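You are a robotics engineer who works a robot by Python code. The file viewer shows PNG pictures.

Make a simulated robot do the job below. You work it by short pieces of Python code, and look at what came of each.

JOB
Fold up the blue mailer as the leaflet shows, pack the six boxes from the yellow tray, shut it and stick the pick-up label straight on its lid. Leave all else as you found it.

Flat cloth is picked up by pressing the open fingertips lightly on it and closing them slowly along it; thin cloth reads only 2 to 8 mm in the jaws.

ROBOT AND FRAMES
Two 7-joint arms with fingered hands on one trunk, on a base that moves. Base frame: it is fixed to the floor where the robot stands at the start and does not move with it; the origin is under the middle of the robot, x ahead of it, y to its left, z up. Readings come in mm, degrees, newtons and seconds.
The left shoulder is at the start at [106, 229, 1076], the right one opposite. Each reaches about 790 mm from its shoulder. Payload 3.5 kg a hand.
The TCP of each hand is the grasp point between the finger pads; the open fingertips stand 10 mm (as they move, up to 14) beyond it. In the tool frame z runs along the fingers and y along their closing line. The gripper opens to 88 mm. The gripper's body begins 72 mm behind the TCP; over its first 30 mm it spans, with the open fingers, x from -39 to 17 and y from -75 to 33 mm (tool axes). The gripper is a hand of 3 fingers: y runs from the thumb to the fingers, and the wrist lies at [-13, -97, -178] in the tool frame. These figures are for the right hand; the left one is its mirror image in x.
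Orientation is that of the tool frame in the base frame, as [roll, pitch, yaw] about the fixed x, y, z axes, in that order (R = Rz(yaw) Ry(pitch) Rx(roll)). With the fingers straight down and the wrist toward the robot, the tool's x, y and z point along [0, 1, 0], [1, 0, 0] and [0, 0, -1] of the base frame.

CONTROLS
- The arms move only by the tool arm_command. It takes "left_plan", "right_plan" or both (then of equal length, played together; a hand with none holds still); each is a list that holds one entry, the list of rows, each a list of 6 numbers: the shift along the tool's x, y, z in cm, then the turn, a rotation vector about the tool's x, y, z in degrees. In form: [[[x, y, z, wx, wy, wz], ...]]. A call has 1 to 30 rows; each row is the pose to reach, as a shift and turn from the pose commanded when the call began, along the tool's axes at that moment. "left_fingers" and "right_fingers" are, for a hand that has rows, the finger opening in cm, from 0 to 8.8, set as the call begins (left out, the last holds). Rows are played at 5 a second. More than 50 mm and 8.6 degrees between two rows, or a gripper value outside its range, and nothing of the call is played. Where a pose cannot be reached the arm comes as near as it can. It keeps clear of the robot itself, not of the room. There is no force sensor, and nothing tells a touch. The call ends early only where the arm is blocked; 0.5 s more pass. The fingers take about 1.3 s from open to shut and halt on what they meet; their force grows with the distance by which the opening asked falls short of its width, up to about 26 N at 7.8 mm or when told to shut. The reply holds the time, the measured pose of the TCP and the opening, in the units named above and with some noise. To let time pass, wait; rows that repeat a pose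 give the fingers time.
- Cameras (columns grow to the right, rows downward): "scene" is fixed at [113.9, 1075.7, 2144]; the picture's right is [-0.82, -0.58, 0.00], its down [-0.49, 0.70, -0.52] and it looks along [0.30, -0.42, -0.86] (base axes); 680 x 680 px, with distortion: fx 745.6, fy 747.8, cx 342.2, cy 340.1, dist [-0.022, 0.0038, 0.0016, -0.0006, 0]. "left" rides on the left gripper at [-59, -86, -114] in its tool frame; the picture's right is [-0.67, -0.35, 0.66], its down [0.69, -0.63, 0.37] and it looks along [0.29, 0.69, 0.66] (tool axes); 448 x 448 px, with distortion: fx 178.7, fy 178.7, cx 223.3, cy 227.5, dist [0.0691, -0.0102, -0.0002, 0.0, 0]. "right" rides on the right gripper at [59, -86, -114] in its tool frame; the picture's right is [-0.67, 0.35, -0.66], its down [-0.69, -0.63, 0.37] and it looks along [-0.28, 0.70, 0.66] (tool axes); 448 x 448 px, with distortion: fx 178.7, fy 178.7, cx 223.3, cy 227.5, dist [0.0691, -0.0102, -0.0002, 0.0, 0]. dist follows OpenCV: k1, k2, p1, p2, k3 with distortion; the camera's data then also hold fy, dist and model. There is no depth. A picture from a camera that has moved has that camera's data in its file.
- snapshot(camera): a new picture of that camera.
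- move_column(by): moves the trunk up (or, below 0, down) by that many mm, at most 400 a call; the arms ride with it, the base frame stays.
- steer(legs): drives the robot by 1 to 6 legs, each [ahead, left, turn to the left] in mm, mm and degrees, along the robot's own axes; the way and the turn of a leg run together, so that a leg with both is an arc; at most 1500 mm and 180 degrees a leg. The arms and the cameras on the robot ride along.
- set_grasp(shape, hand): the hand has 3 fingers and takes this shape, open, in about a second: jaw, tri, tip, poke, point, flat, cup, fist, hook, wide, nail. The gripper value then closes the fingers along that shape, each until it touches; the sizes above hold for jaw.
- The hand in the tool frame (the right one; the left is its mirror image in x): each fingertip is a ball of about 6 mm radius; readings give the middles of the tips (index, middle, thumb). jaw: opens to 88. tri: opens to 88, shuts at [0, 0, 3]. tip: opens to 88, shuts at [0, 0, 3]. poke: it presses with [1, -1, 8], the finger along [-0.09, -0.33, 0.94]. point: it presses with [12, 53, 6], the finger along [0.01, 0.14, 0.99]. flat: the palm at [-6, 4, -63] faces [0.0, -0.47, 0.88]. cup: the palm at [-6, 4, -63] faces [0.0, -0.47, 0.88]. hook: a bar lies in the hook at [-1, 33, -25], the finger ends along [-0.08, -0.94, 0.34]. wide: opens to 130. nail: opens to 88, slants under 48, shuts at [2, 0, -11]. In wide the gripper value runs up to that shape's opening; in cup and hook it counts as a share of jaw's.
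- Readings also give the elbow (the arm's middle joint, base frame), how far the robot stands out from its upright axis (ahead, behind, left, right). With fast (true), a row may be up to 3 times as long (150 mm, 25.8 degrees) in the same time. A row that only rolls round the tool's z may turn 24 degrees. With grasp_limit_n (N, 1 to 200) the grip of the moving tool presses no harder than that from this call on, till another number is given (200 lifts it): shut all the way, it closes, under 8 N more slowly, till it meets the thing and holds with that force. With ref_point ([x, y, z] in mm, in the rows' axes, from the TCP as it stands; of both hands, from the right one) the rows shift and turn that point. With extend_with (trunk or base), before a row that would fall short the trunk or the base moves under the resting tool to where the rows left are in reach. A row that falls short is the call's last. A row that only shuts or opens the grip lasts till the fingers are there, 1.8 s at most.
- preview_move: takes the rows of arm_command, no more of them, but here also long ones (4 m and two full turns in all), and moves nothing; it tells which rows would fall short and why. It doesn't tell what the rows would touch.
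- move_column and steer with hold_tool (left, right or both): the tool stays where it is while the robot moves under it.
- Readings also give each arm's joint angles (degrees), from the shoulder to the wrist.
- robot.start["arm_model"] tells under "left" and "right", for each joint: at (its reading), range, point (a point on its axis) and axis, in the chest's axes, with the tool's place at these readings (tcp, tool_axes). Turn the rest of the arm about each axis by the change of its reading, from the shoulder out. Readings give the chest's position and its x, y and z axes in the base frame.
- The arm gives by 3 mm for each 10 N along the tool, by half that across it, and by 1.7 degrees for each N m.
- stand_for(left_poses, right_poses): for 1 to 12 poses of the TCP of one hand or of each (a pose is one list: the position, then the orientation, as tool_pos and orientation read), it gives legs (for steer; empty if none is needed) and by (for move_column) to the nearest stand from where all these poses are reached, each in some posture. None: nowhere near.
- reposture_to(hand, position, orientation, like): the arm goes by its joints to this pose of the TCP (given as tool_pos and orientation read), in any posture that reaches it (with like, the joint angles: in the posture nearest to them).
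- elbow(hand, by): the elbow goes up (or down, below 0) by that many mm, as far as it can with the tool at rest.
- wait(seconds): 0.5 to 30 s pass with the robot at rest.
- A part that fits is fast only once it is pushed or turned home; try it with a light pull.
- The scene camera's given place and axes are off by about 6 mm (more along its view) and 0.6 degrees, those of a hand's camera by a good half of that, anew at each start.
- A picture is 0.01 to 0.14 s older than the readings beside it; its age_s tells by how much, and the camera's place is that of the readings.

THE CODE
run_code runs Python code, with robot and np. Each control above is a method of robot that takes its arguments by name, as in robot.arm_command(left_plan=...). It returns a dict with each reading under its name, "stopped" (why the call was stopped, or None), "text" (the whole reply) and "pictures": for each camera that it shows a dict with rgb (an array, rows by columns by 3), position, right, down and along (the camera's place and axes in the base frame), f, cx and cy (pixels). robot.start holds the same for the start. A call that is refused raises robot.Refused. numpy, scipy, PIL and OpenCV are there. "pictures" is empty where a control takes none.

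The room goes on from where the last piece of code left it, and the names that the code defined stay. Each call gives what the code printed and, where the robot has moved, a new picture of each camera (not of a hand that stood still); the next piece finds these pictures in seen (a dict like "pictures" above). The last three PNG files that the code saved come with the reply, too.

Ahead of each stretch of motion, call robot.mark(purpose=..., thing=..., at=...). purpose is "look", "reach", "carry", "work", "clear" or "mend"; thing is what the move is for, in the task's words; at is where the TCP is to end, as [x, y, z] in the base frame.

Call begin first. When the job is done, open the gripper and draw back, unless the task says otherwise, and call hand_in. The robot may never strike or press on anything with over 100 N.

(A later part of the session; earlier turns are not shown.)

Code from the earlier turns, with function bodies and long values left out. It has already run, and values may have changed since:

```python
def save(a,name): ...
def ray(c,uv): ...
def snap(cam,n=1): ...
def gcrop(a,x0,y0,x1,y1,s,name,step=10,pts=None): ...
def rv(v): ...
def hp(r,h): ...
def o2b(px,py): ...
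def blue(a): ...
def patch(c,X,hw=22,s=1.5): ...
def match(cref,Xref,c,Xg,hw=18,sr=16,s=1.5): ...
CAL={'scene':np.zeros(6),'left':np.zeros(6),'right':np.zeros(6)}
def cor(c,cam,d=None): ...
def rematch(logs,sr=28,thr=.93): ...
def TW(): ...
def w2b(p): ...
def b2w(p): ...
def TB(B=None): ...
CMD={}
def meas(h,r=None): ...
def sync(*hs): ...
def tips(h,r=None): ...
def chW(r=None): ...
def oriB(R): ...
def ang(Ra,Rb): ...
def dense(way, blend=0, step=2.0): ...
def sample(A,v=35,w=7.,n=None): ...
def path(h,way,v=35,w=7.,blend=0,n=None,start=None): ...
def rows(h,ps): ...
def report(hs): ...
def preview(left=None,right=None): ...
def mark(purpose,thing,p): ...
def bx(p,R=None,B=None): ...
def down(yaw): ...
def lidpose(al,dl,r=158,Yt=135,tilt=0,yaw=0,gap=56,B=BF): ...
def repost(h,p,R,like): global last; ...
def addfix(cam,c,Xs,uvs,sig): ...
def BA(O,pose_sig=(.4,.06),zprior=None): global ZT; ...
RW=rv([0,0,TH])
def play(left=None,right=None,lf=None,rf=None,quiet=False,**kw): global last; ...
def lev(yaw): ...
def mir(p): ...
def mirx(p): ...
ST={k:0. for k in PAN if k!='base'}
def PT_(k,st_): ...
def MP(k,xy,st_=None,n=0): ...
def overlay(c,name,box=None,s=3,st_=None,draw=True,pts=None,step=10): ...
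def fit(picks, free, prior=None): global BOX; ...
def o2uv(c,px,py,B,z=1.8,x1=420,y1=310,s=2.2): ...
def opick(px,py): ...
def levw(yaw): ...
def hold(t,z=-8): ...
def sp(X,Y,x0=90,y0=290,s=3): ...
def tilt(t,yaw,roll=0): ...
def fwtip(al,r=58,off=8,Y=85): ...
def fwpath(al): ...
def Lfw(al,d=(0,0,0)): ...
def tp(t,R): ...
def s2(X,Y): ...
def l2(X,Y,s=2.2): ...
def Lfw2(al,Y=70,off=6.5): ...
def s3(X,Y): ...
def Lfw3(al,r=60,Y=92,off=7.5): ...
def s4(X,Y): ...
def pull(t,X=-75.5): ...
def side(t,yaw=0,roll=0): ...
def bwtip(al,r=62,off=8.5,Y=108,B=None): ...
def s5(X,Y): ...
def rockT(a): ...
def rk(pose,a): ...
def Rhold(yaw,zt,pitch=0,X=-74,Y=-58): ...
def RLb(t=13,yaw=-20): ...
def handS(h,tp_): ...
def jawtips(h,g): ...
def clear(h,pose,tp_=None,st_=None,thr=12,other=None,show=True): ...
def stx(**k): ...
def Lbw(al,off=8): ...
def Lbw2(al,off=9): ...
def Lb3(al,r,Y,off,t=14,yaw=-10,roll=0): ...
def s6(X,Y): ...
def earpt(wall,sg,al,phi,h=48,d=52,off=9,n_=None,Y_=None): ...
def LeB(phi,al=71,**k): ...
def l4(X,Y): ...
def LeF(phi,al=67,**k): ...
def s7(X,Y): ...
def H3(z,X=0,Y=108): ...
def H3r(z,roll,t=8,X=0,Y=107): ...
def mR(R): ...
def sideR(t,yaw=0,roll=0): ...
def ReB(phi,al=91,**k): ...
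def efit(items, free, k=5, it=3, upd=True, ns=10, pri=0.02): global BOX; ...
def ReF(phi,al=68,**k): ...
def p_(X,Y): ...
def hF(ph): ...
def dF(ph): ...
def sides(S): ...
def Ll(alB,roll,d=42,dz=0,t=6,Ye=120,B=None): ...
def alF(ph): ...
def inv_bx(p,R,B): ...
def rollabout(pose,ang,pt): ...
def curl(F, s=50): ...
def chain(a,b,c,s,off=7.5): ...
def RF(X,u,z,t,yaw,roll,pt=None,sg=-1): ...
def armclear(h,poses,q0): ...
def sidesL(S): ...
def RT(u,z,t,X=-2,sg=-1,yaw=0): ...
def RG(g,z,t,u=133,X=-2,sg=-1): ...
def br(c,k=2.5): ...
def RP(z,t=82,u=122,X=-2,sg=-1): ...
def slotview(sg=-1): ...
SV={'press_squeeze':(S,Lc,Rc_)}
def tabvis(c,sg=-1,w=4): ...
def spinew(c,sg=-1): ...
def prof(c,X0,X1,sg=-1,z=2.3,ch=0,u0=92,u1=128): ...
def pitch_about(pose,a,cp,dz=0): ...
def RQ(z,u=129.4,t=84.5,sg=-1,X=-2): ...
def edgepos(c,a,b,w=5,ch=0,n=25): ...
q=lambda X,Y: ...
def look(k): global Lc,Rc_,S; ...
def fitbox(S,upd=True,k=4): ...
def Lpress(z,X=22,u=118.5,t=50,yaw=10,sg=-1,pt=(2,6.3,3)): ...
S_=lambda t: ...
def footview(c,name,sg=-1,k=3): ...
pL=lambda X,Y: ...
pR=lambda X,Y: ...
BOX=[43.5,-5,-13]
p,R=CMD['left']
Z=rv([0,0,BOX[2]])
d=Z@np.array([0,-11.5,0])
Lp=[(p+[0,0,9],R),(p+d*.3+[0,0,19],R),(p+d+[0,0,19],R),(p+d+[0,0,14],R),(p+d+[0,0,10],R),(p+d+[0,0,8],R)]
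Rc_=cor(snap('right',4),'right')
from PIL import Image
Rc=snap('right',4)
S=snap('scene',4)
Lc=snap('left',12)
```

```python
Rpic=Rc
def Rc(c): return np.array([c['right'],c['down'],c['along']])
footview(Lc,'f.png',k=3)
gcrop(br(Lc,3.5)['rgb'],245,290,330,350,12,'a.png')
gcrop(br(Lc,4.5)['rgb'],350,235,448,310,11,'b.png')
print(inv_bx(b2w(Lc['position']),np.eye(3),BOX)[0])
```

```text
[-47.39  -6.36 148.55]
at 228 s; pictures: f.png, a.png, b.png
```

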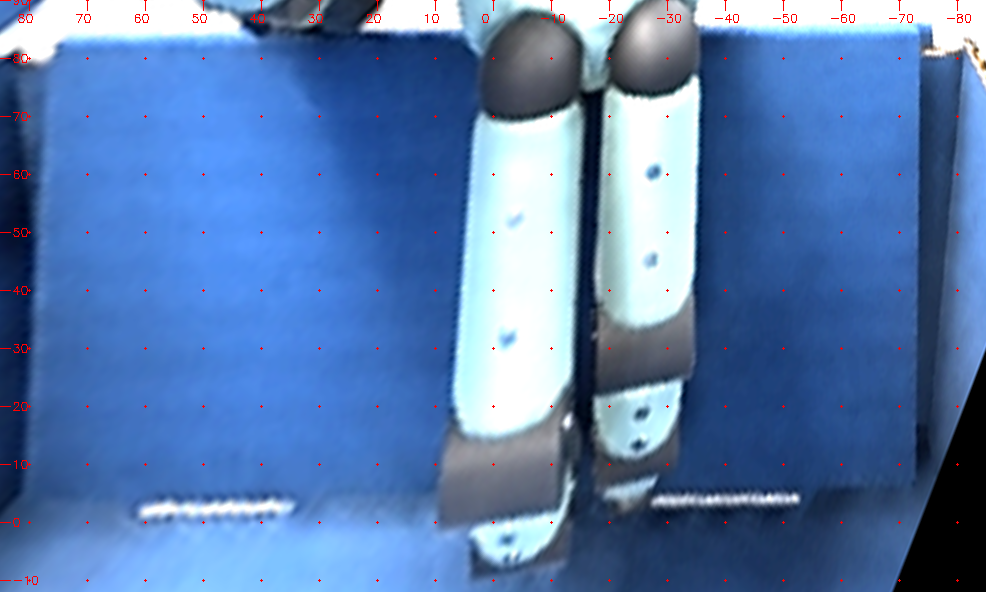

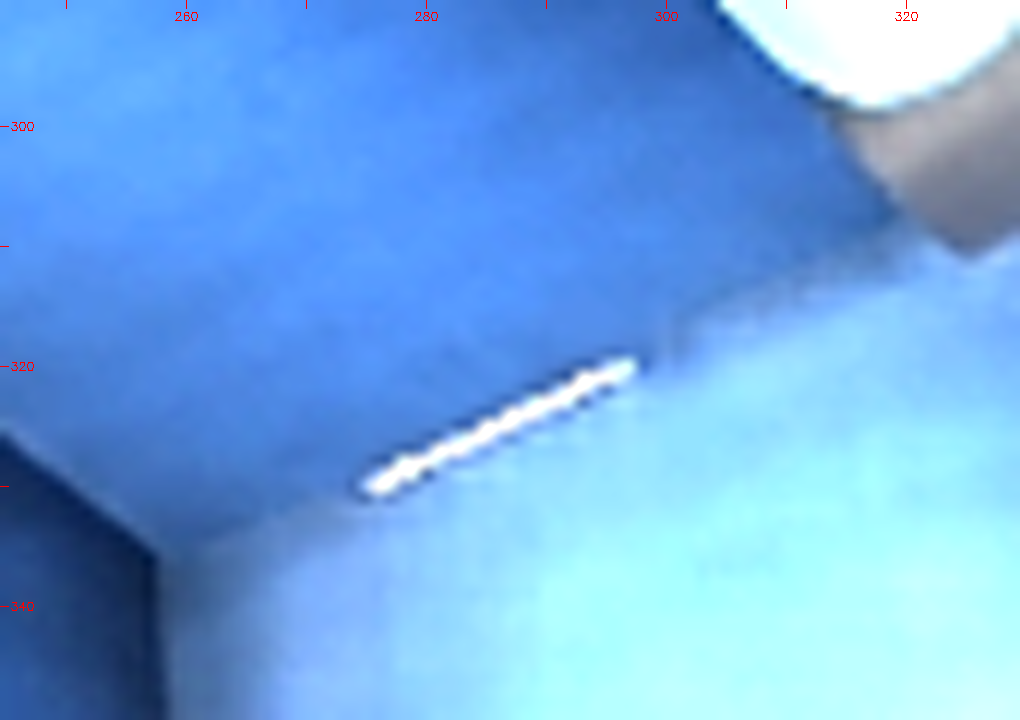

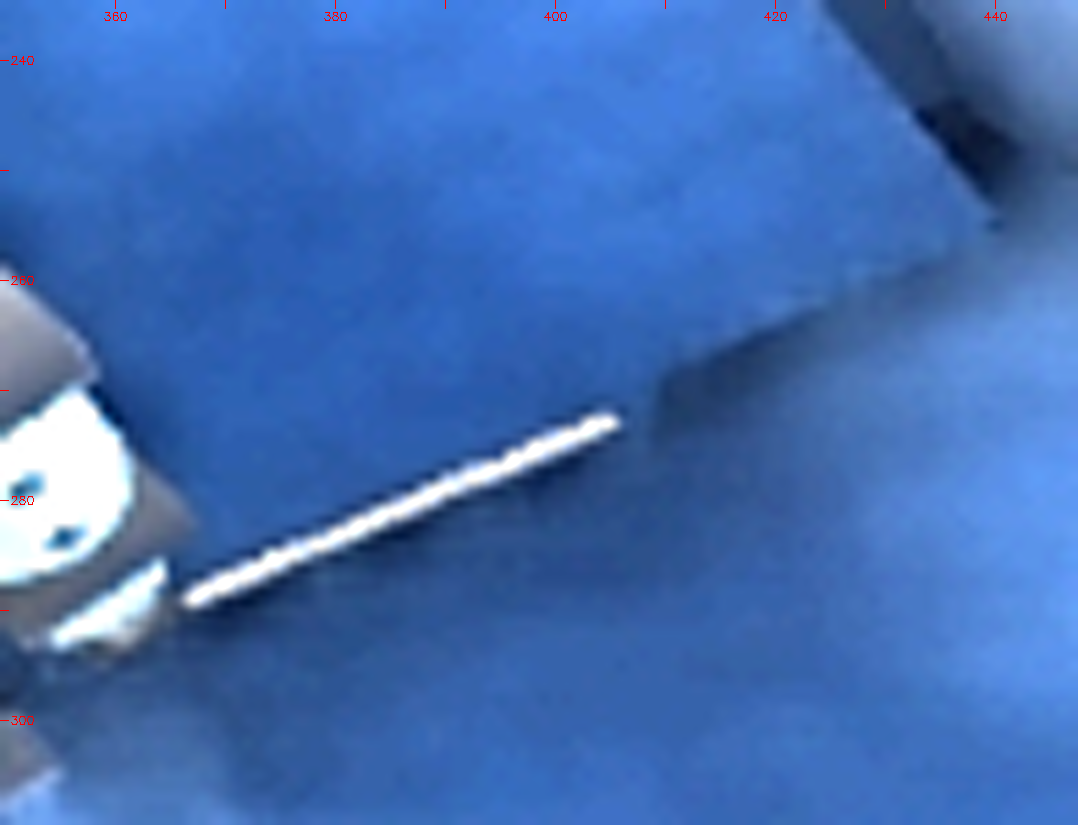

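```python
p,R=CMD['left']; p2=p+[0,0,-5]
mark('work','right side wall of the mailer',p2)
play(left=[(p+[0,0,-2.5],R),(p2,R)])
Lc1=snap('left',4); 
pr,Rr=CMD['right']
play(right=[(pr,Rr)]*5,rf=0,grasp_limit_n=18)
report(['left'])
Lc2=snap('left',6)
a=footview(Lc1,None,k=3); b=footview(Lc2,None,k=3)
save(np.vstack([a,b]),'f.png')
```

```text
t 228.9 rows 2
left W[  49.4 -132.4   88.3] gap 0.0 q[ 113   33 -103   79    2   31   77] dev [0.7 0.1 9.6] rot [-0.4 -0.4  0.5]
    tipsW [[44.2, -132.3, 85.9], [58.9, -134.6, 85.2], [50.9, -133.8, 87.5]] tool [[-5.2, -0.9, 2.1], [9.6, 0.1, 3.6], [1.6, 0.8, 1.3]]
t 230.2 rows 5
right W[  -2.5 -118.7   22. ] gap 9.1 q[ 51  48 -24 110 114 -97  -4] dev [ 0.7 -1.1 -1. ] rot [ 0.4 -0.2 -0.1]
    tipsW [[-6.9, -108.6, 19.8], [7.2, -110.7, 20.1], [-4.0, -126.3, 21.0]] tool [[4.9, 9.7, 2.5], [-9.3, 8.4, 2.2], [1.0, -7.7, 0.6]]
left W[  48.5 -131.5   87.2] gap 0.0 q[ 113   33 -103   79    2   31   77] dev [-0.1  1.   8.5] rot [0.  0.  0.2]
    tipsW [[43.3, -129.5, 84.4], [58.0, -133.7, 84.0], [50.7, -131.0, 86.5]] tool [[-5.3, -2.8, 1.6], [9.6, 0.1, 3.6], [2.1, -0.8, 0.3]]
at 230 s; pictures: scene, f.png
```

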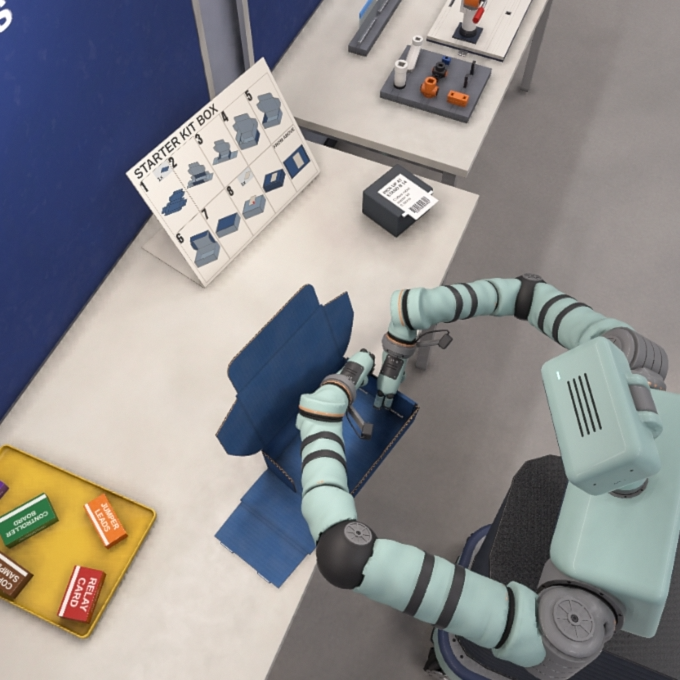

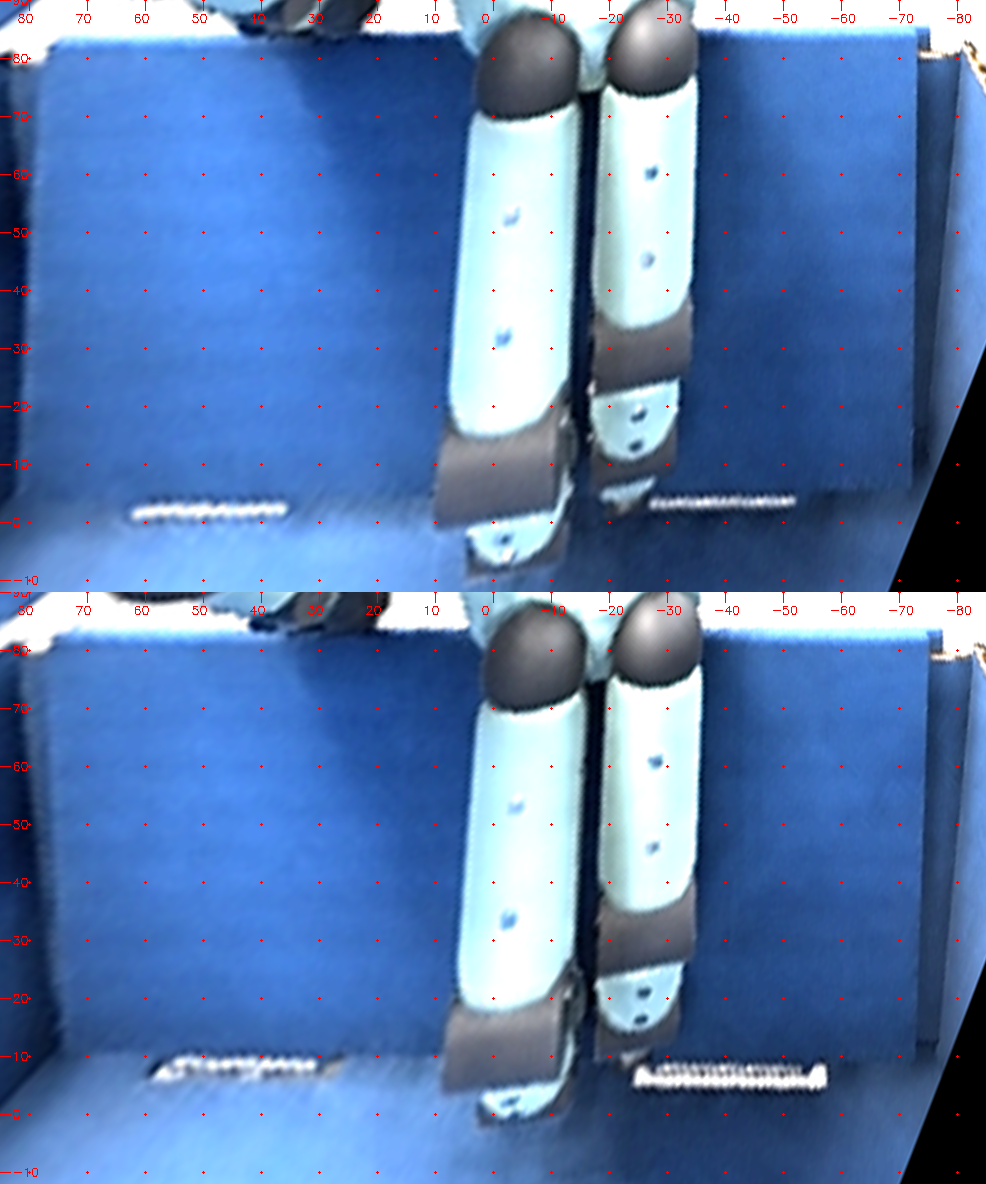

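```python
Lc=snap('left',16)
gcrop(br(Lc,3.0)['rgb'],255,300,310,345,18,'a.png')
gcrop(br(Lc,3.0)['rgb'],355,250,420,300,16,'b.png')
print(Lc['rgb'][265:290,385].tolist())
print(Lc1['rgb'][270:295,385].tolist())
```

```text
[[11, 22, 39], [11, 21, 38], [10, 20, 37], [10, 20, 36], [10, 20, 36], [10, 20, 36], [10, 20, 35], [11, 20, 34], [9, 17, 30], [16, 21, 31], [79, 82, 87], [44, 44, 46], [90, 89, 91], [124, 124, 127], [18, 21, 27], [7, 12, 22], [10, 17, 29], [10, 18, 31], [10, 18, 31], [10, 18, 31], [10, 18, 31], [9, 17, 31], [10, 18, 32], [9, 18, 32], [10, 19, 33]]
[[10, 20, 38], [11, 21, 39], [11, 22, 39], [10, 22, 39], [10, 22, 39], [10, 21, 39], [10, 21, 38], [10, 20, 37], [8, 17, 31], [14, 20, 30], [66, 70, 77], [50, 53, 60], [12, 16, 24], [3, 8, 18], [8, 14, 24], [7, 14, 24], [8, 14, 26], [8, 16, 27], [9, 16, 28], [8, 16, 29], [8, 16, 29], [8, 16, 30], [10, 18, 32], [10, 18, 32], [10, 18, 32]]
at 230 s; pictures: a.png, b.png
```

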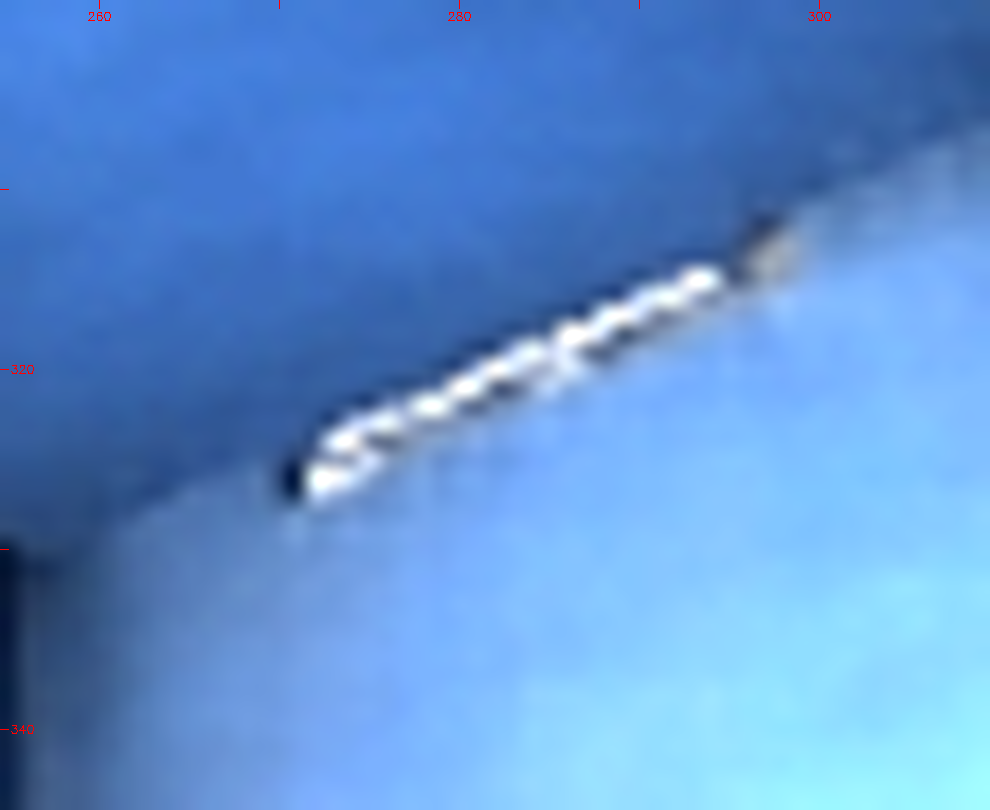

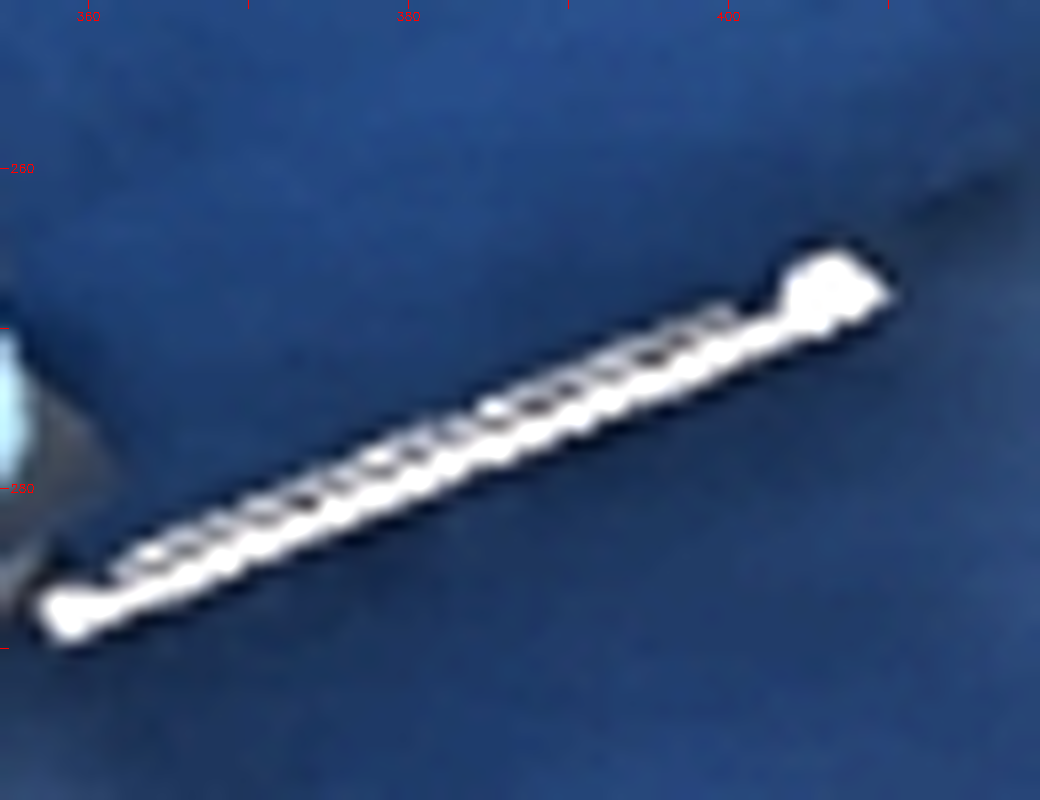

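```python
p,R=CMD['left']; p2=p+[0,0,-5]
mark('work','right side wall of the mailer',p2)
play(left=[(p+[0,0,-2.5],R),(p2,R)])
Lc3=snap('left',12)
gcrop(br(Lc3,3.0)['rgb'],255,300,310,345,18,'a.png')
gcrop(br(Lc3,3.0)['rgb'],355,250,420,300,16,'b.png')
a=footview(Lc,None,k=3); b=footview(Lc3,None,k=3)
save(np.vstack([a,b]),'f.png'); report(['right'])
```

```text
t 231.1 rows 2
left W[  48.6 -131.    86.9] gap 0.0 q[ 112   33 -103   78    2   32   77] dev [-0.   1.4 13.2] rot [-0.4 -0.2  0.5]
    tipsW [[43.4, -129.0, 84.1], [57.0, -134.3, 83.7], [50.2, -131.5, 86.9]] tool [[-5.3, -2.8, 1.6], [8.5, 1.0, 4.2], [1.6, 0.4, 0.2]]
right W[  -2.7 -118.6   22.1] gap 9.1 q[ 51  48 -24 110 114 -97  -4] dev [ 0.5 -1.  -0.9] rot [ 0.3 -0.4 -0.2]
    tipsW [[-7.0, -108.5, 19.9], [7.1, -110.6, 20.3], [-4.1, -126.2, 21.1]] tool [[4.9, 9.7, 2.5], [-9.3, 8.4, 2.2], [1.0, -7.7, 0.6]]
at 231 s; pictures: scene, a.png, b.png, f.png
```

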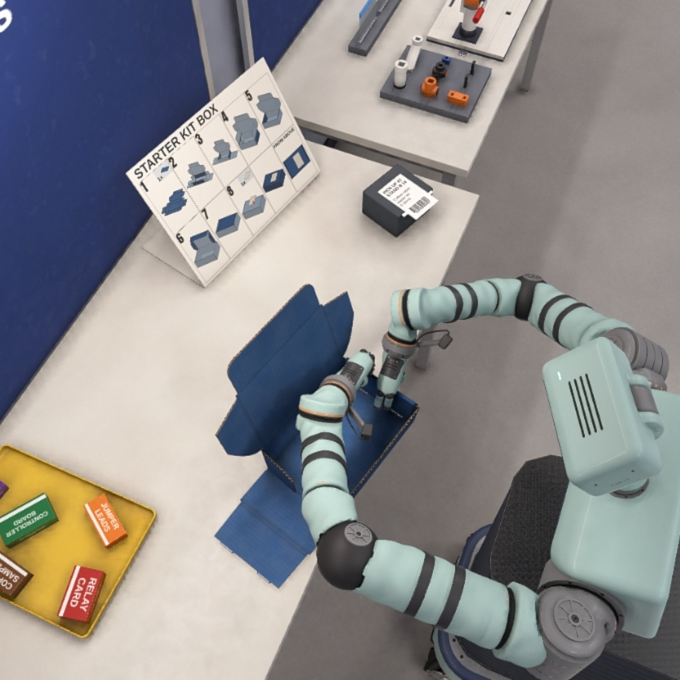

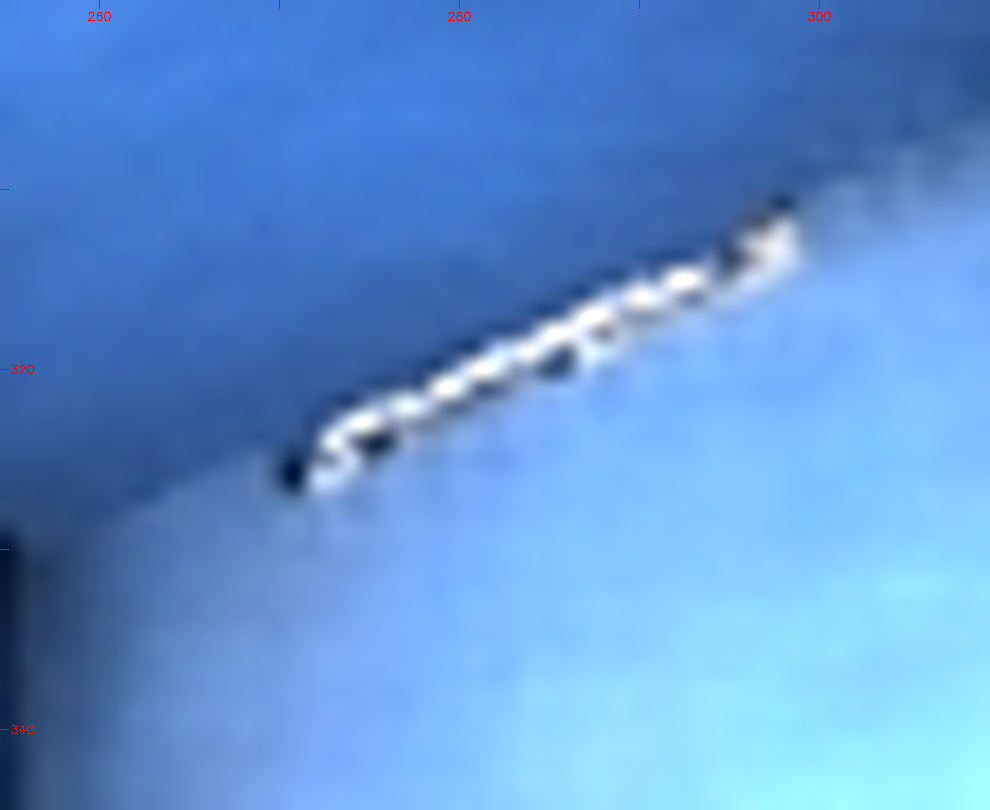

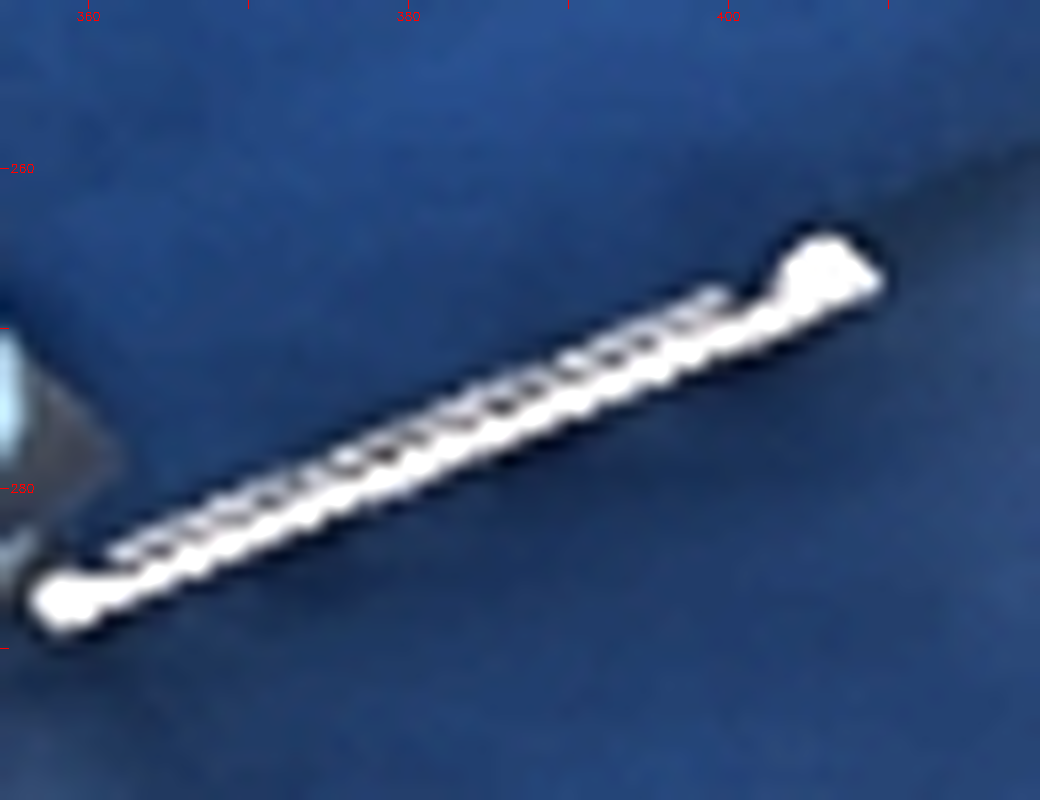

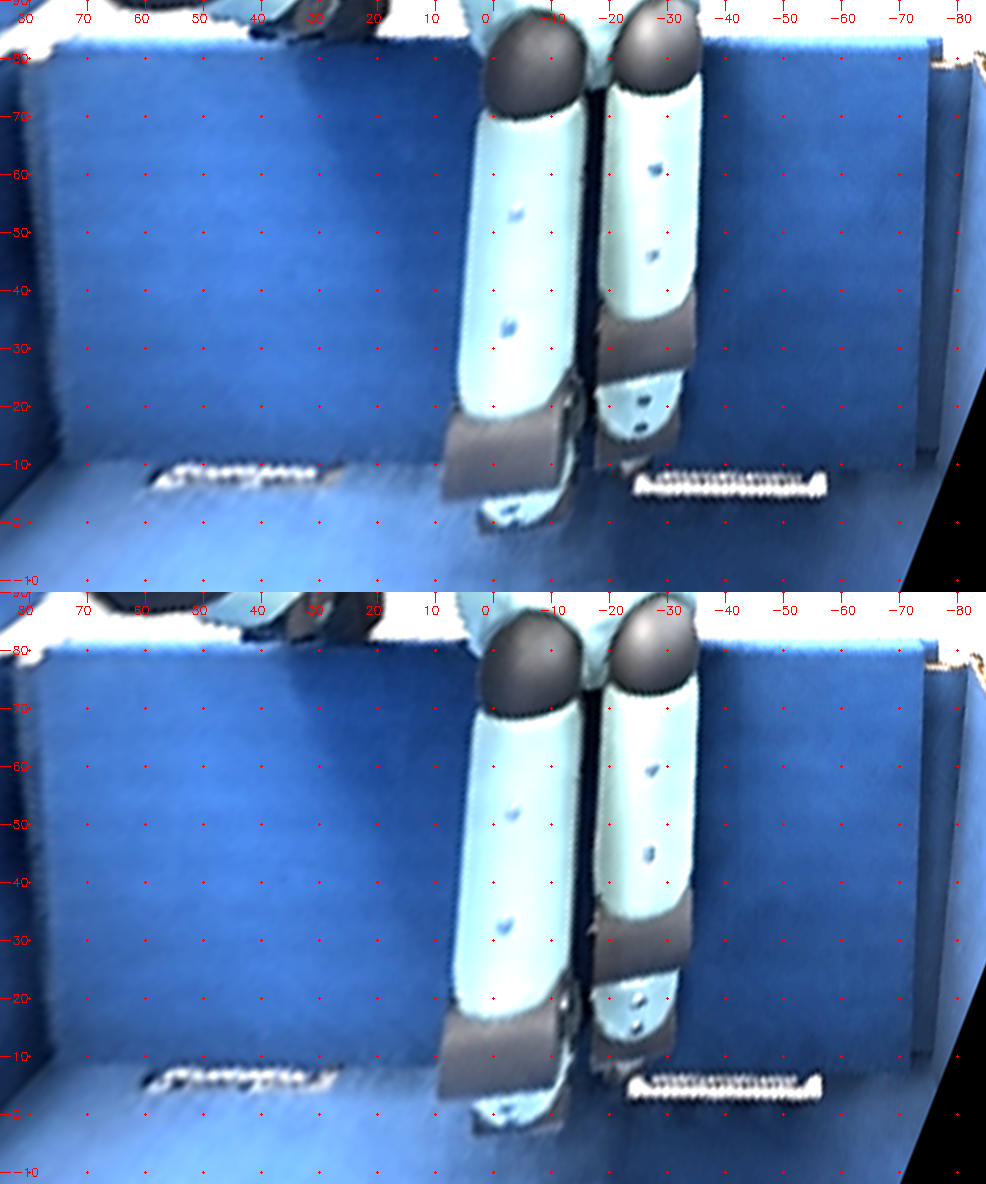

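```python
pr,Rr=CMD['right']
mark('work','right side wall of the mailer',pr)
play(right=[(pr,Rr)]*2,rf=24)
Lc4=snap('left',8)
p,R=CMD['left']
play(left=[(p+[0,0,d],R) for d in (2,4,6,7.5,9,10.5)])
Lc5=snap('left',8)
a=footview(Lc4,None,k=3); b=footview(Lc5,None,k=3)
save(np.vstack([a,b]),'f.png'); report(['right'])
gcrop(br(Lc4,3.0)['rgb'],355,250,420,300,16,'a.png')
gcrop(br(Lc5,3.0)['rgb'],355,250,420,300,16,'b.png')
```

```text
t 232.7 rows 2
right W[  -2.2 -117.5   22.2] gap 25.7 q[ 51  48 -24 110 114 -97  -4] dev [ 1.   0.  -0.8] rot [ 0.2 -0.4 -0.2]
    tipsW [[-5.9, -100.5, 20.3], [7.1, -99.6, 20.1], [-2.7, -136.9, 19.8]] tool [[4.7, 16.7, 2.5], [-8.3, 18.3, 2.8], [-0.6, -19.4, 1.6]]
t 234.2 rows 6
left W[  50.2 -133.1   87.1] gap 0.0 q[ 113   33 -103   79    2   32   77] dev [ 1.6 -0.6  2.9] rot [0.  0.1 0.4]
    tipsW [[45.0, -131.1, 84.3], [58.6, -136.7, 83.5], [51.9, -133.0, 85.6]] tool [[-5.3, -2.8, 1.6], [8.5, 1.2, 4.7], [1.7, -0.8, 1.2]]
right W[  -2.4 -118.5   22. ] gap 26.3 q[ 51  48 -24 110 114 -97  -4] dev [ 0.8 -0.9 -1. ] rot [ 0.4 -0.3 -0.3]
    tipsW [[-5.0, -100.2, 19.9], [7.0, -100.6, 20.0], [-2.9, -137.8, 19.5]] tool [[3.7, 18.0, 2.8], [-8.3, 18.3, 2.8], [-0.6, -19.4, 1.6]]
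at 234 s; pictures: scene, right, f.png, a.png, b.png
```

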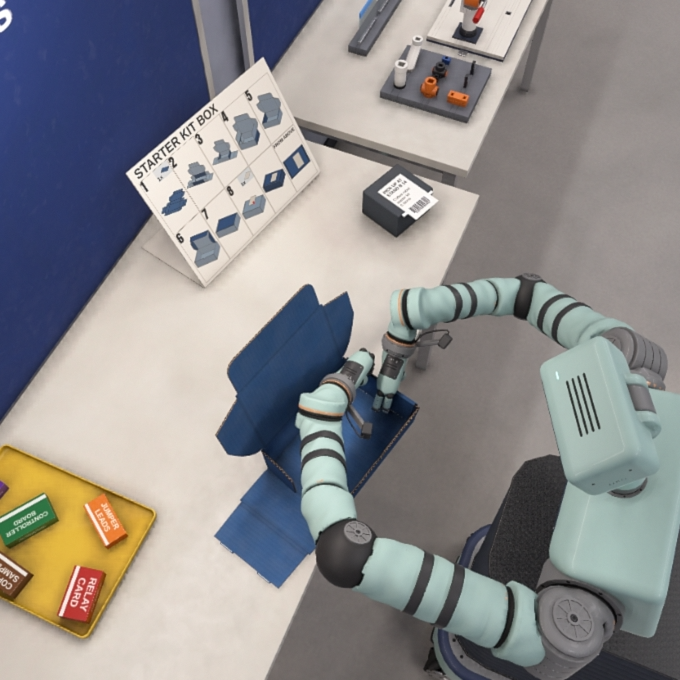

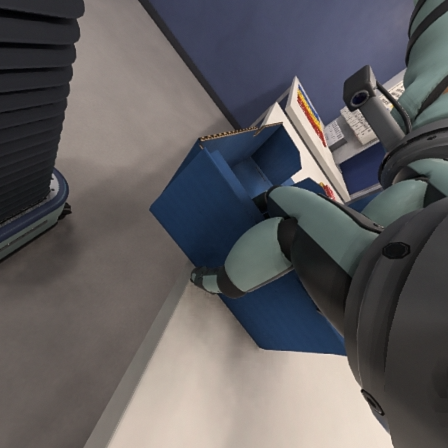

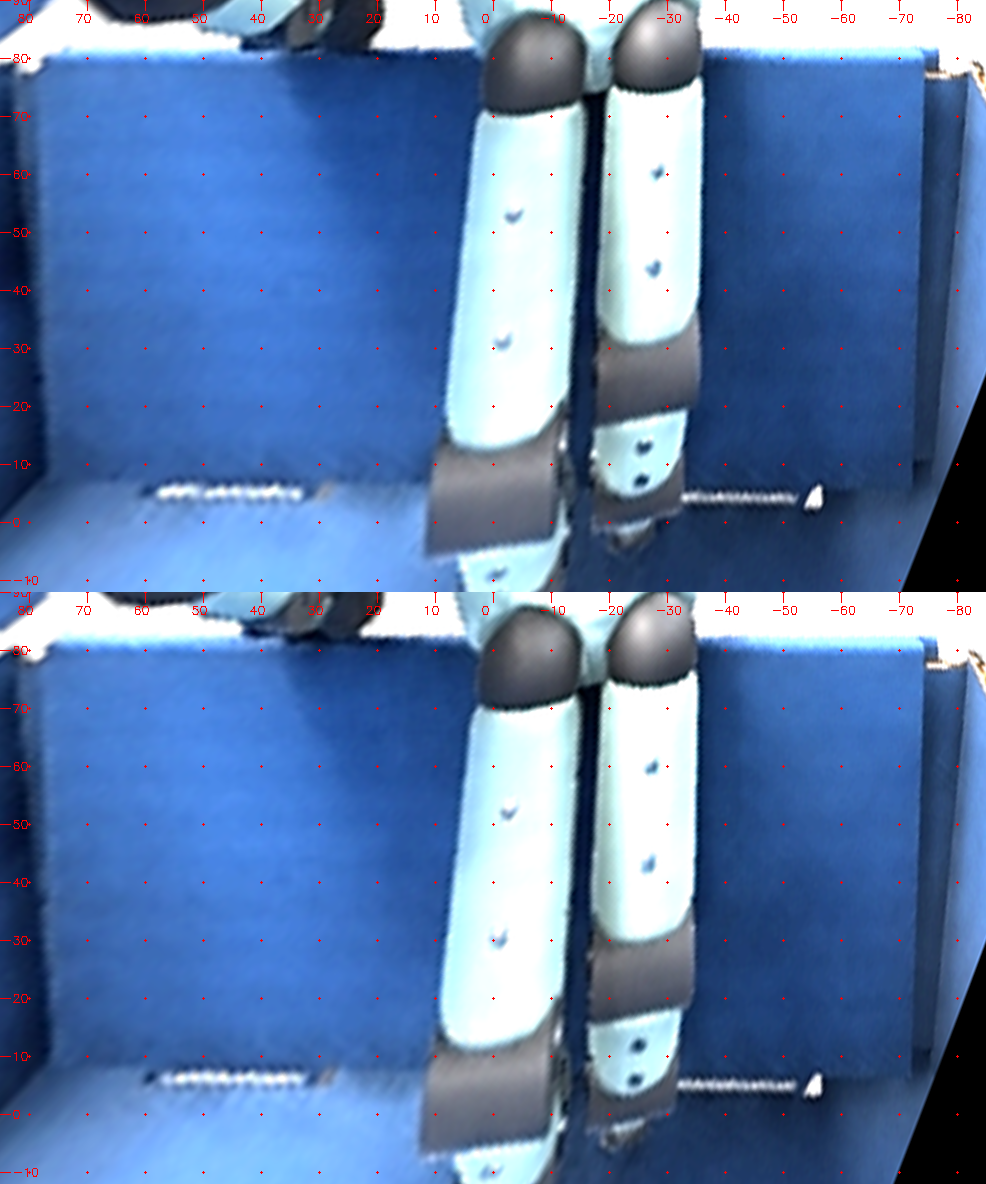

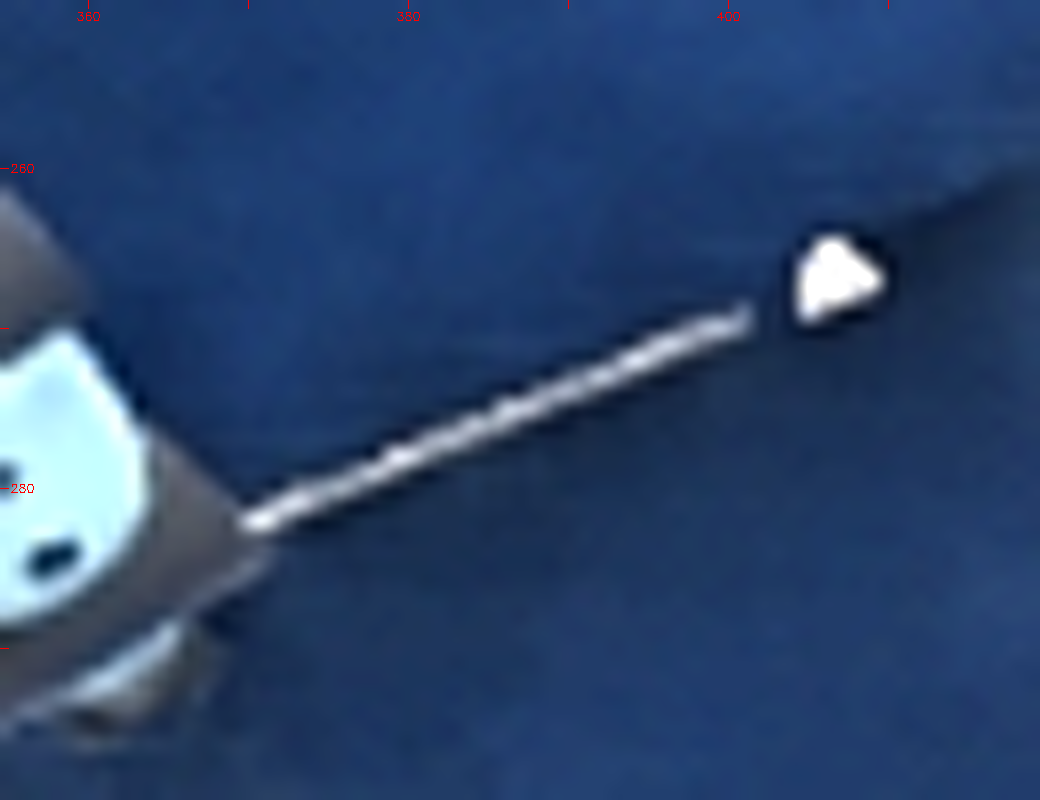

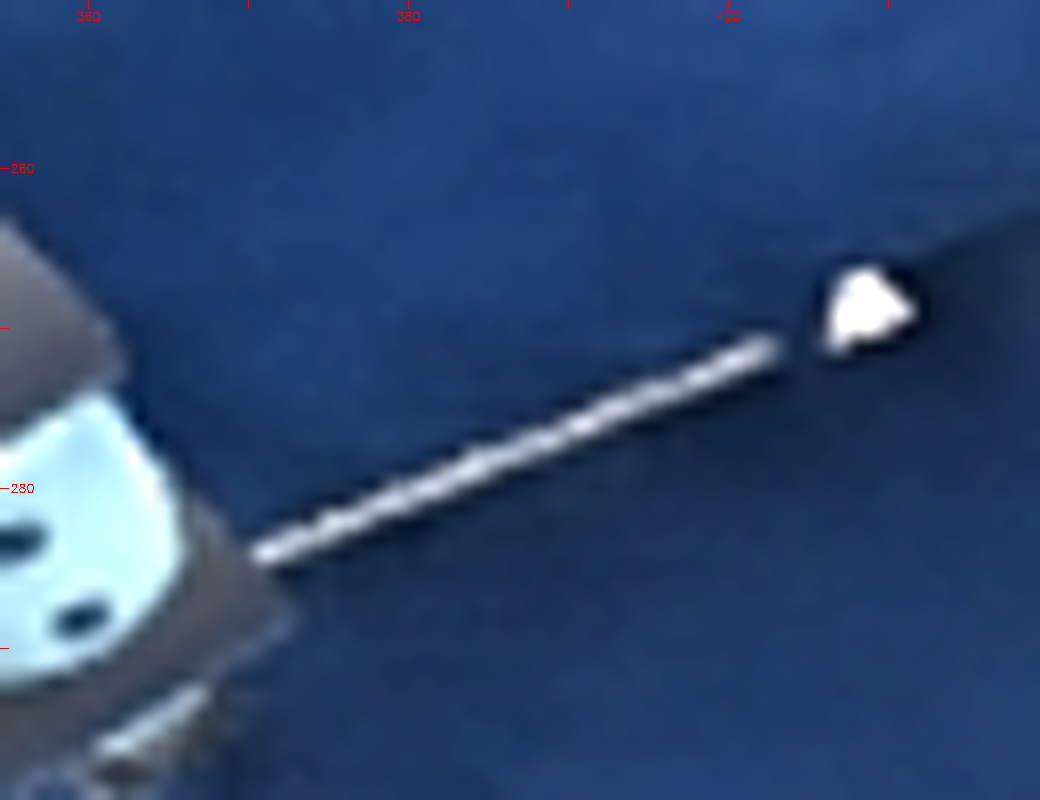

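```python
print(SV.keys() if hasattr(SV,'keys') else len(SV))
Rp=snap('right',12); Lc=snap('left',12)
gcrop(br(Rp,2.5)['rgb'],185,125,275,215,11,'a.png')
gcrop(br(Lc,3)['rgb'],350,150,410,205,17,'b.png')
gcrop(br(Lc,2.5)['rgb'],185,230,265,310,13,'c.png')
```

```text
dict_keys(['press_squeeze', 'z2', 'z-4', 'rel3', 'pre4', 'pre5', 'sl5', 'rel6', 'e2a', 'e2b', 'e3a', 'e3b', 'e3c', 'e3d'])
at 234 s; pictures: a.png, b.png, c.png
```

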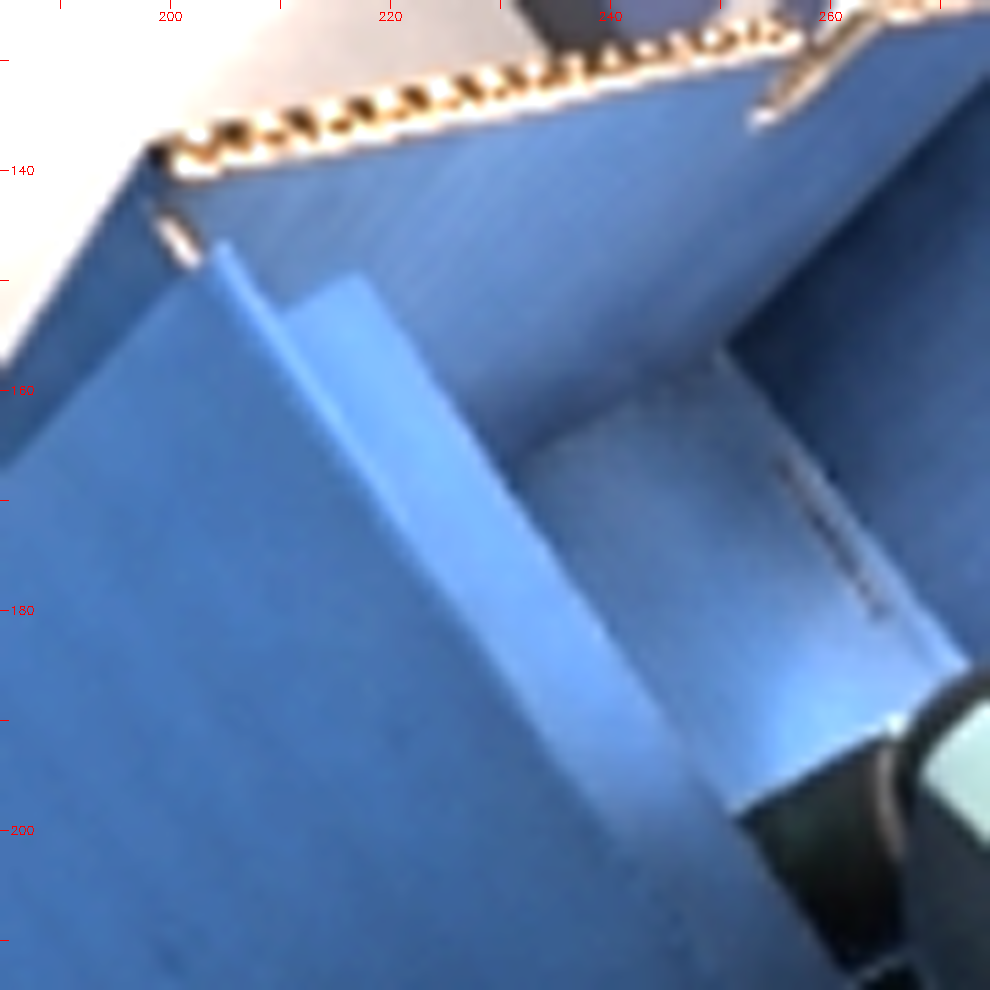

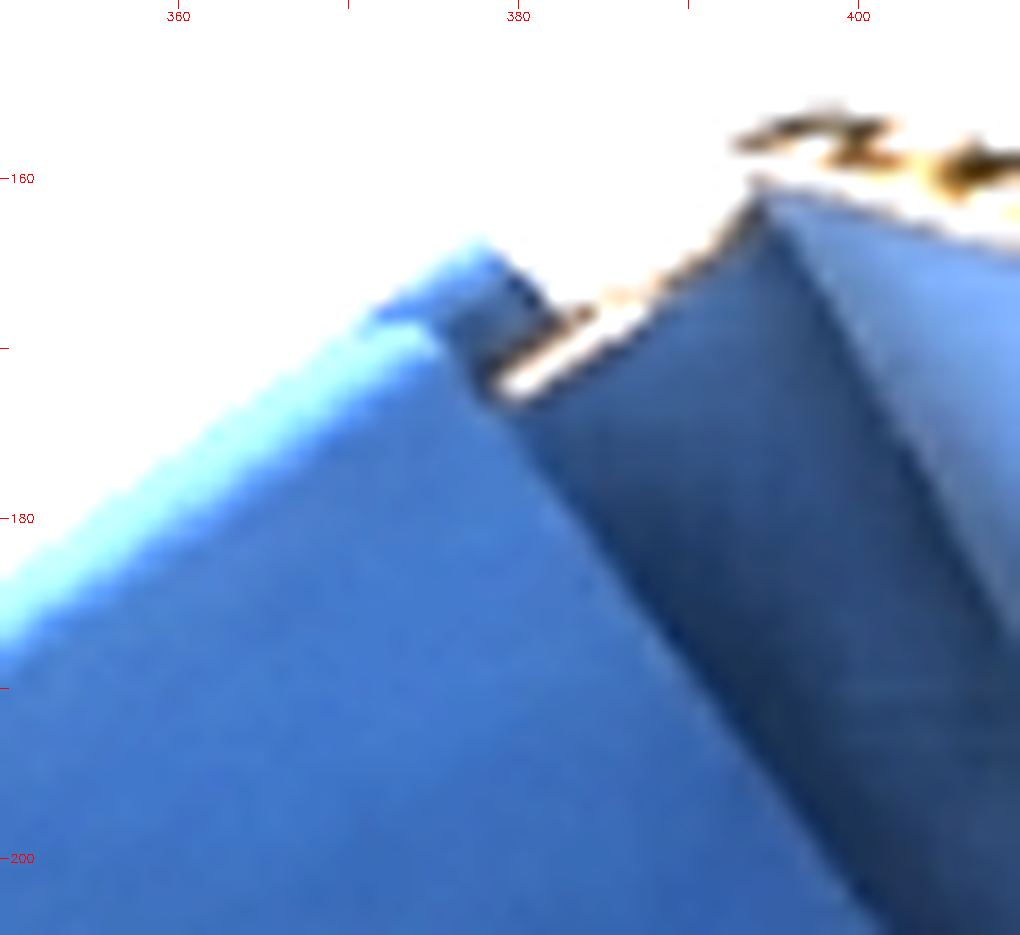

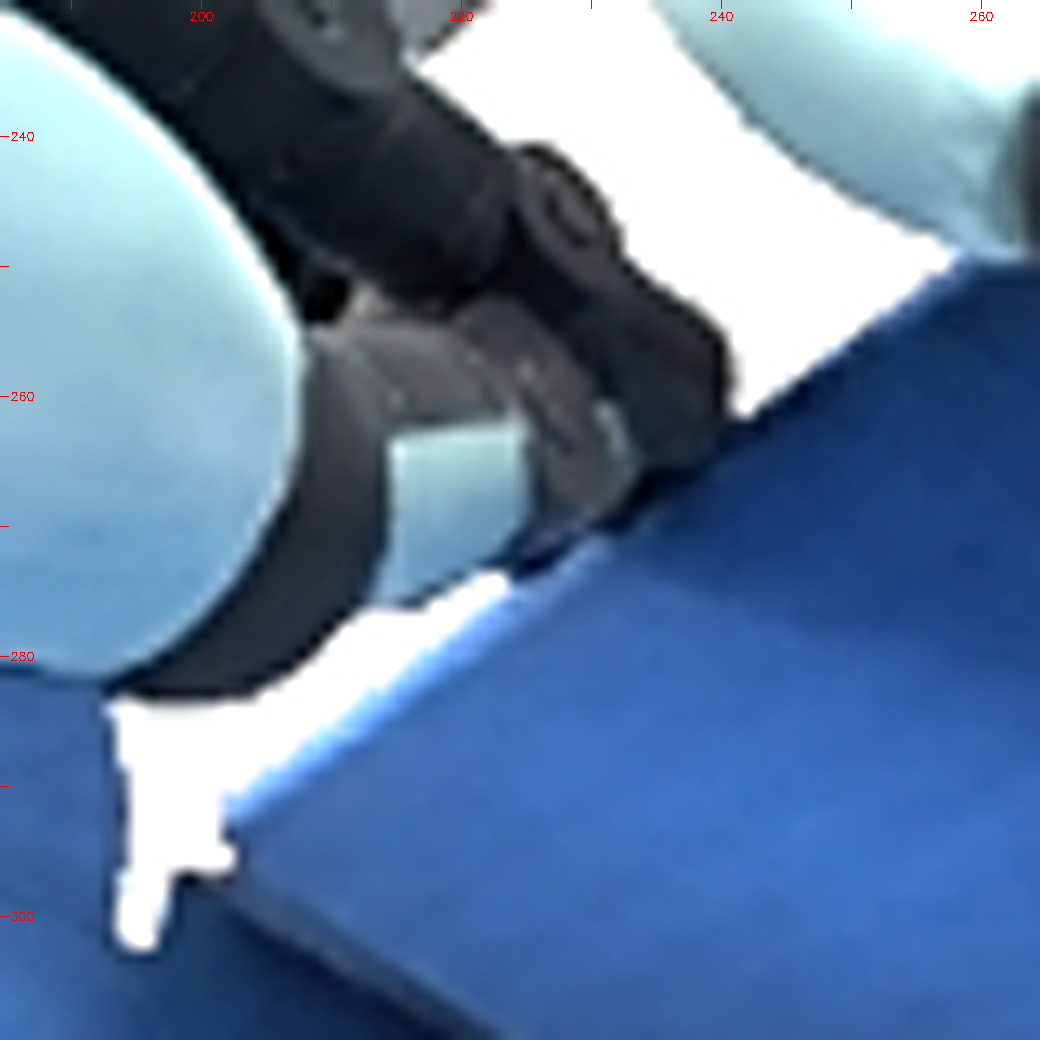

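```python
print(CAL)
def onX(c,uv,X,B=None):
    B=BOX if B is None else B
    o=inv_bx(b2w(c['position']),np.eye(3),B)[0]; d=ray(c,uv)@RW@rv([0,0,B[2]])
    return o+d*((X-o[0])/d[:,0])[:,None]
Rq=cor(Rp,'right'); Lq=cor(Lc,'left')
print(inv_bx(b2w(Rq['position']),np.eye(3),BOX)[0],inv_bx(b2w(Lq['position']),np.eye(3),BOX)[0])
for X in(-72,-74,-76):
    print(X,onX(Rq,[(210.3,153.3),(217,149.2)],X).round(1).tolist(),onX(Lq,[(371.5,168),(374.5,168.8),(375.5,170.5)],X).round(1).tolist())
print([inv_bx(t,np.eye(3),BOX)[0].round(1) for t in tips('left')],[inv_bx(t,np.eye(3),BOX)[0].round(1) for t in tips('right')])
```

```text
{'scene': array([ 1.46, -8.01,  9.46, -0.56,  0.24, -0.02]), 'left': array([-0.12,  0.2 , -3.79,  0.2 , -0.06,  0.33]), 'right': array([ 6.57,  2.  ,  1.83, -0.18, -0.04, -0.28])}
[ -56.25 -217.43  132.95] [-48.05  -3.77 147.1 ]
-72 [[-72.0, -144.5, 91.9], [-72.0, -140.6, 93.6]] [[-72.0, -101.2, 90.1], [-72.0, -98.7, 90.3], [-72.0, -99.1, 89.1]]
-74 [[-74.0, -135.3, 86.7], [-74.0, -130.8, 88.6]] [[-74.0, -109.4, 85.3], [-74.0, -106.6, 85.6], [-74.0, -107.1, 84.2]]
-76 [[-76.0, -126.0, 81.5], [-76.0, -121.1, 83.6]] [[-76.0, -117.5, 80.6], [-76.0, -114.6, 80.8], [-76.0, -115.0, 79.4]]
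[array([  29.9, -122.5,   84.3]), array([  44.3, -125. ,   83.5]), array([  37. , -122.8,   85.6])] [array([ -25.9, -103.7,   19.9]), array([ -14.1, -101.4,   20. ]), array([ -15.3, -139.9,   19.5])]
at 234 s; pictures: none, as the robot has not moved
```

```python
pr,Rr=CMD['right']; p,R=CMD['left']
inw=rv([0,0,BOX[2]])@np.array([0,1.,0])
p1=p+inw*4.5+[0,0,3.5]; p2=p+inw*4.5+[0,0,-8]
mark('work','right side wall of the mailer',p2)
play(right=[(pr,Rr)]*3,rf=7,grasp_limit_n=6)
play(left=[(p+[0,0,3.5],R),(p1,R),(p1+[0,0,-3],R),(p1+[0,0,-6],R),(p1+[0,0,-9],R),(p2,R)])
Lc6=snap('left',10); Rp6=snap('right',8)
a=footview(Lc,None,k=3); b=footview(Lc6,None,k=3)
save(np.vstack([a,b]),'f.png'); report(['right'])
gcrop(br(Rp6,2.5)['rgb'],185,125,275,215,11,'a.png')
gcrop(br(Lc6,3.0)['rgb'],355,250,420,300,16,'b.png')
print([inv_bx(t,np.eye(3),BOX)[0].round(1) for t in tips('left')])
```

```text
t 235.9 rows 3
right W[  -2.5 -118.1   21.8] gap 8.7 q[ 51  48 -24 110 114 -97  -4] dev [ 0.7 -0.5 -1.2] rot [ 0.4 -0.3 -0.3]
    tipsW [[-6.8, -107.9, 19.9], [7.7, -110.2, 18.0], [-2.7, -127.9, 19.0]] tool [[4.9, 9.8, 2.2], [-9.7, 8.3, 4.2], [-0.4, -9.9, 2.3]]
t 237.3 rows 6
left W[  50.8 -127.3   90. ] gap 0.0 q[ 112   34 -103   79    1   32   76] dev [ 1.2  0.7 13.8] rot [-0.5 -0.5  0.4]
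    tipsW [[45.6, -125.4, 87.2], [59.8, -131.5, 87.6], [53.0, -127.2, 90.0]] tool [[-5.3, -2.8, 1.6], [9.2, 2.1, 3.9], [2.2, -0.2, -0.1]]
right W[  -2.8 -118.1   21.5] gap 9.8 q[ 51  48 -24 110 114 -97  -4] dev [ 0.4 -0.5 -1.5] rot [ 0.2 -0.4 -0.1]
    tipsW [[-7.4, -108.9, 19.1], [7.2, -111.8, 18.6], [-3.2, -127.9, 19.9]] tool [[5.1, 8.9, 2.7], [-9.7, 6.7, 3.2], [-0.2, -9.8, 1.2]]
[array([  29.2, -116.8,   87.2]), array([  44.4, -119.6,   87.6]), array([  36.8, -117. ,   90. ])]
at 238 s; pictures: scene, right, left, f.png, a.png, b.png
```

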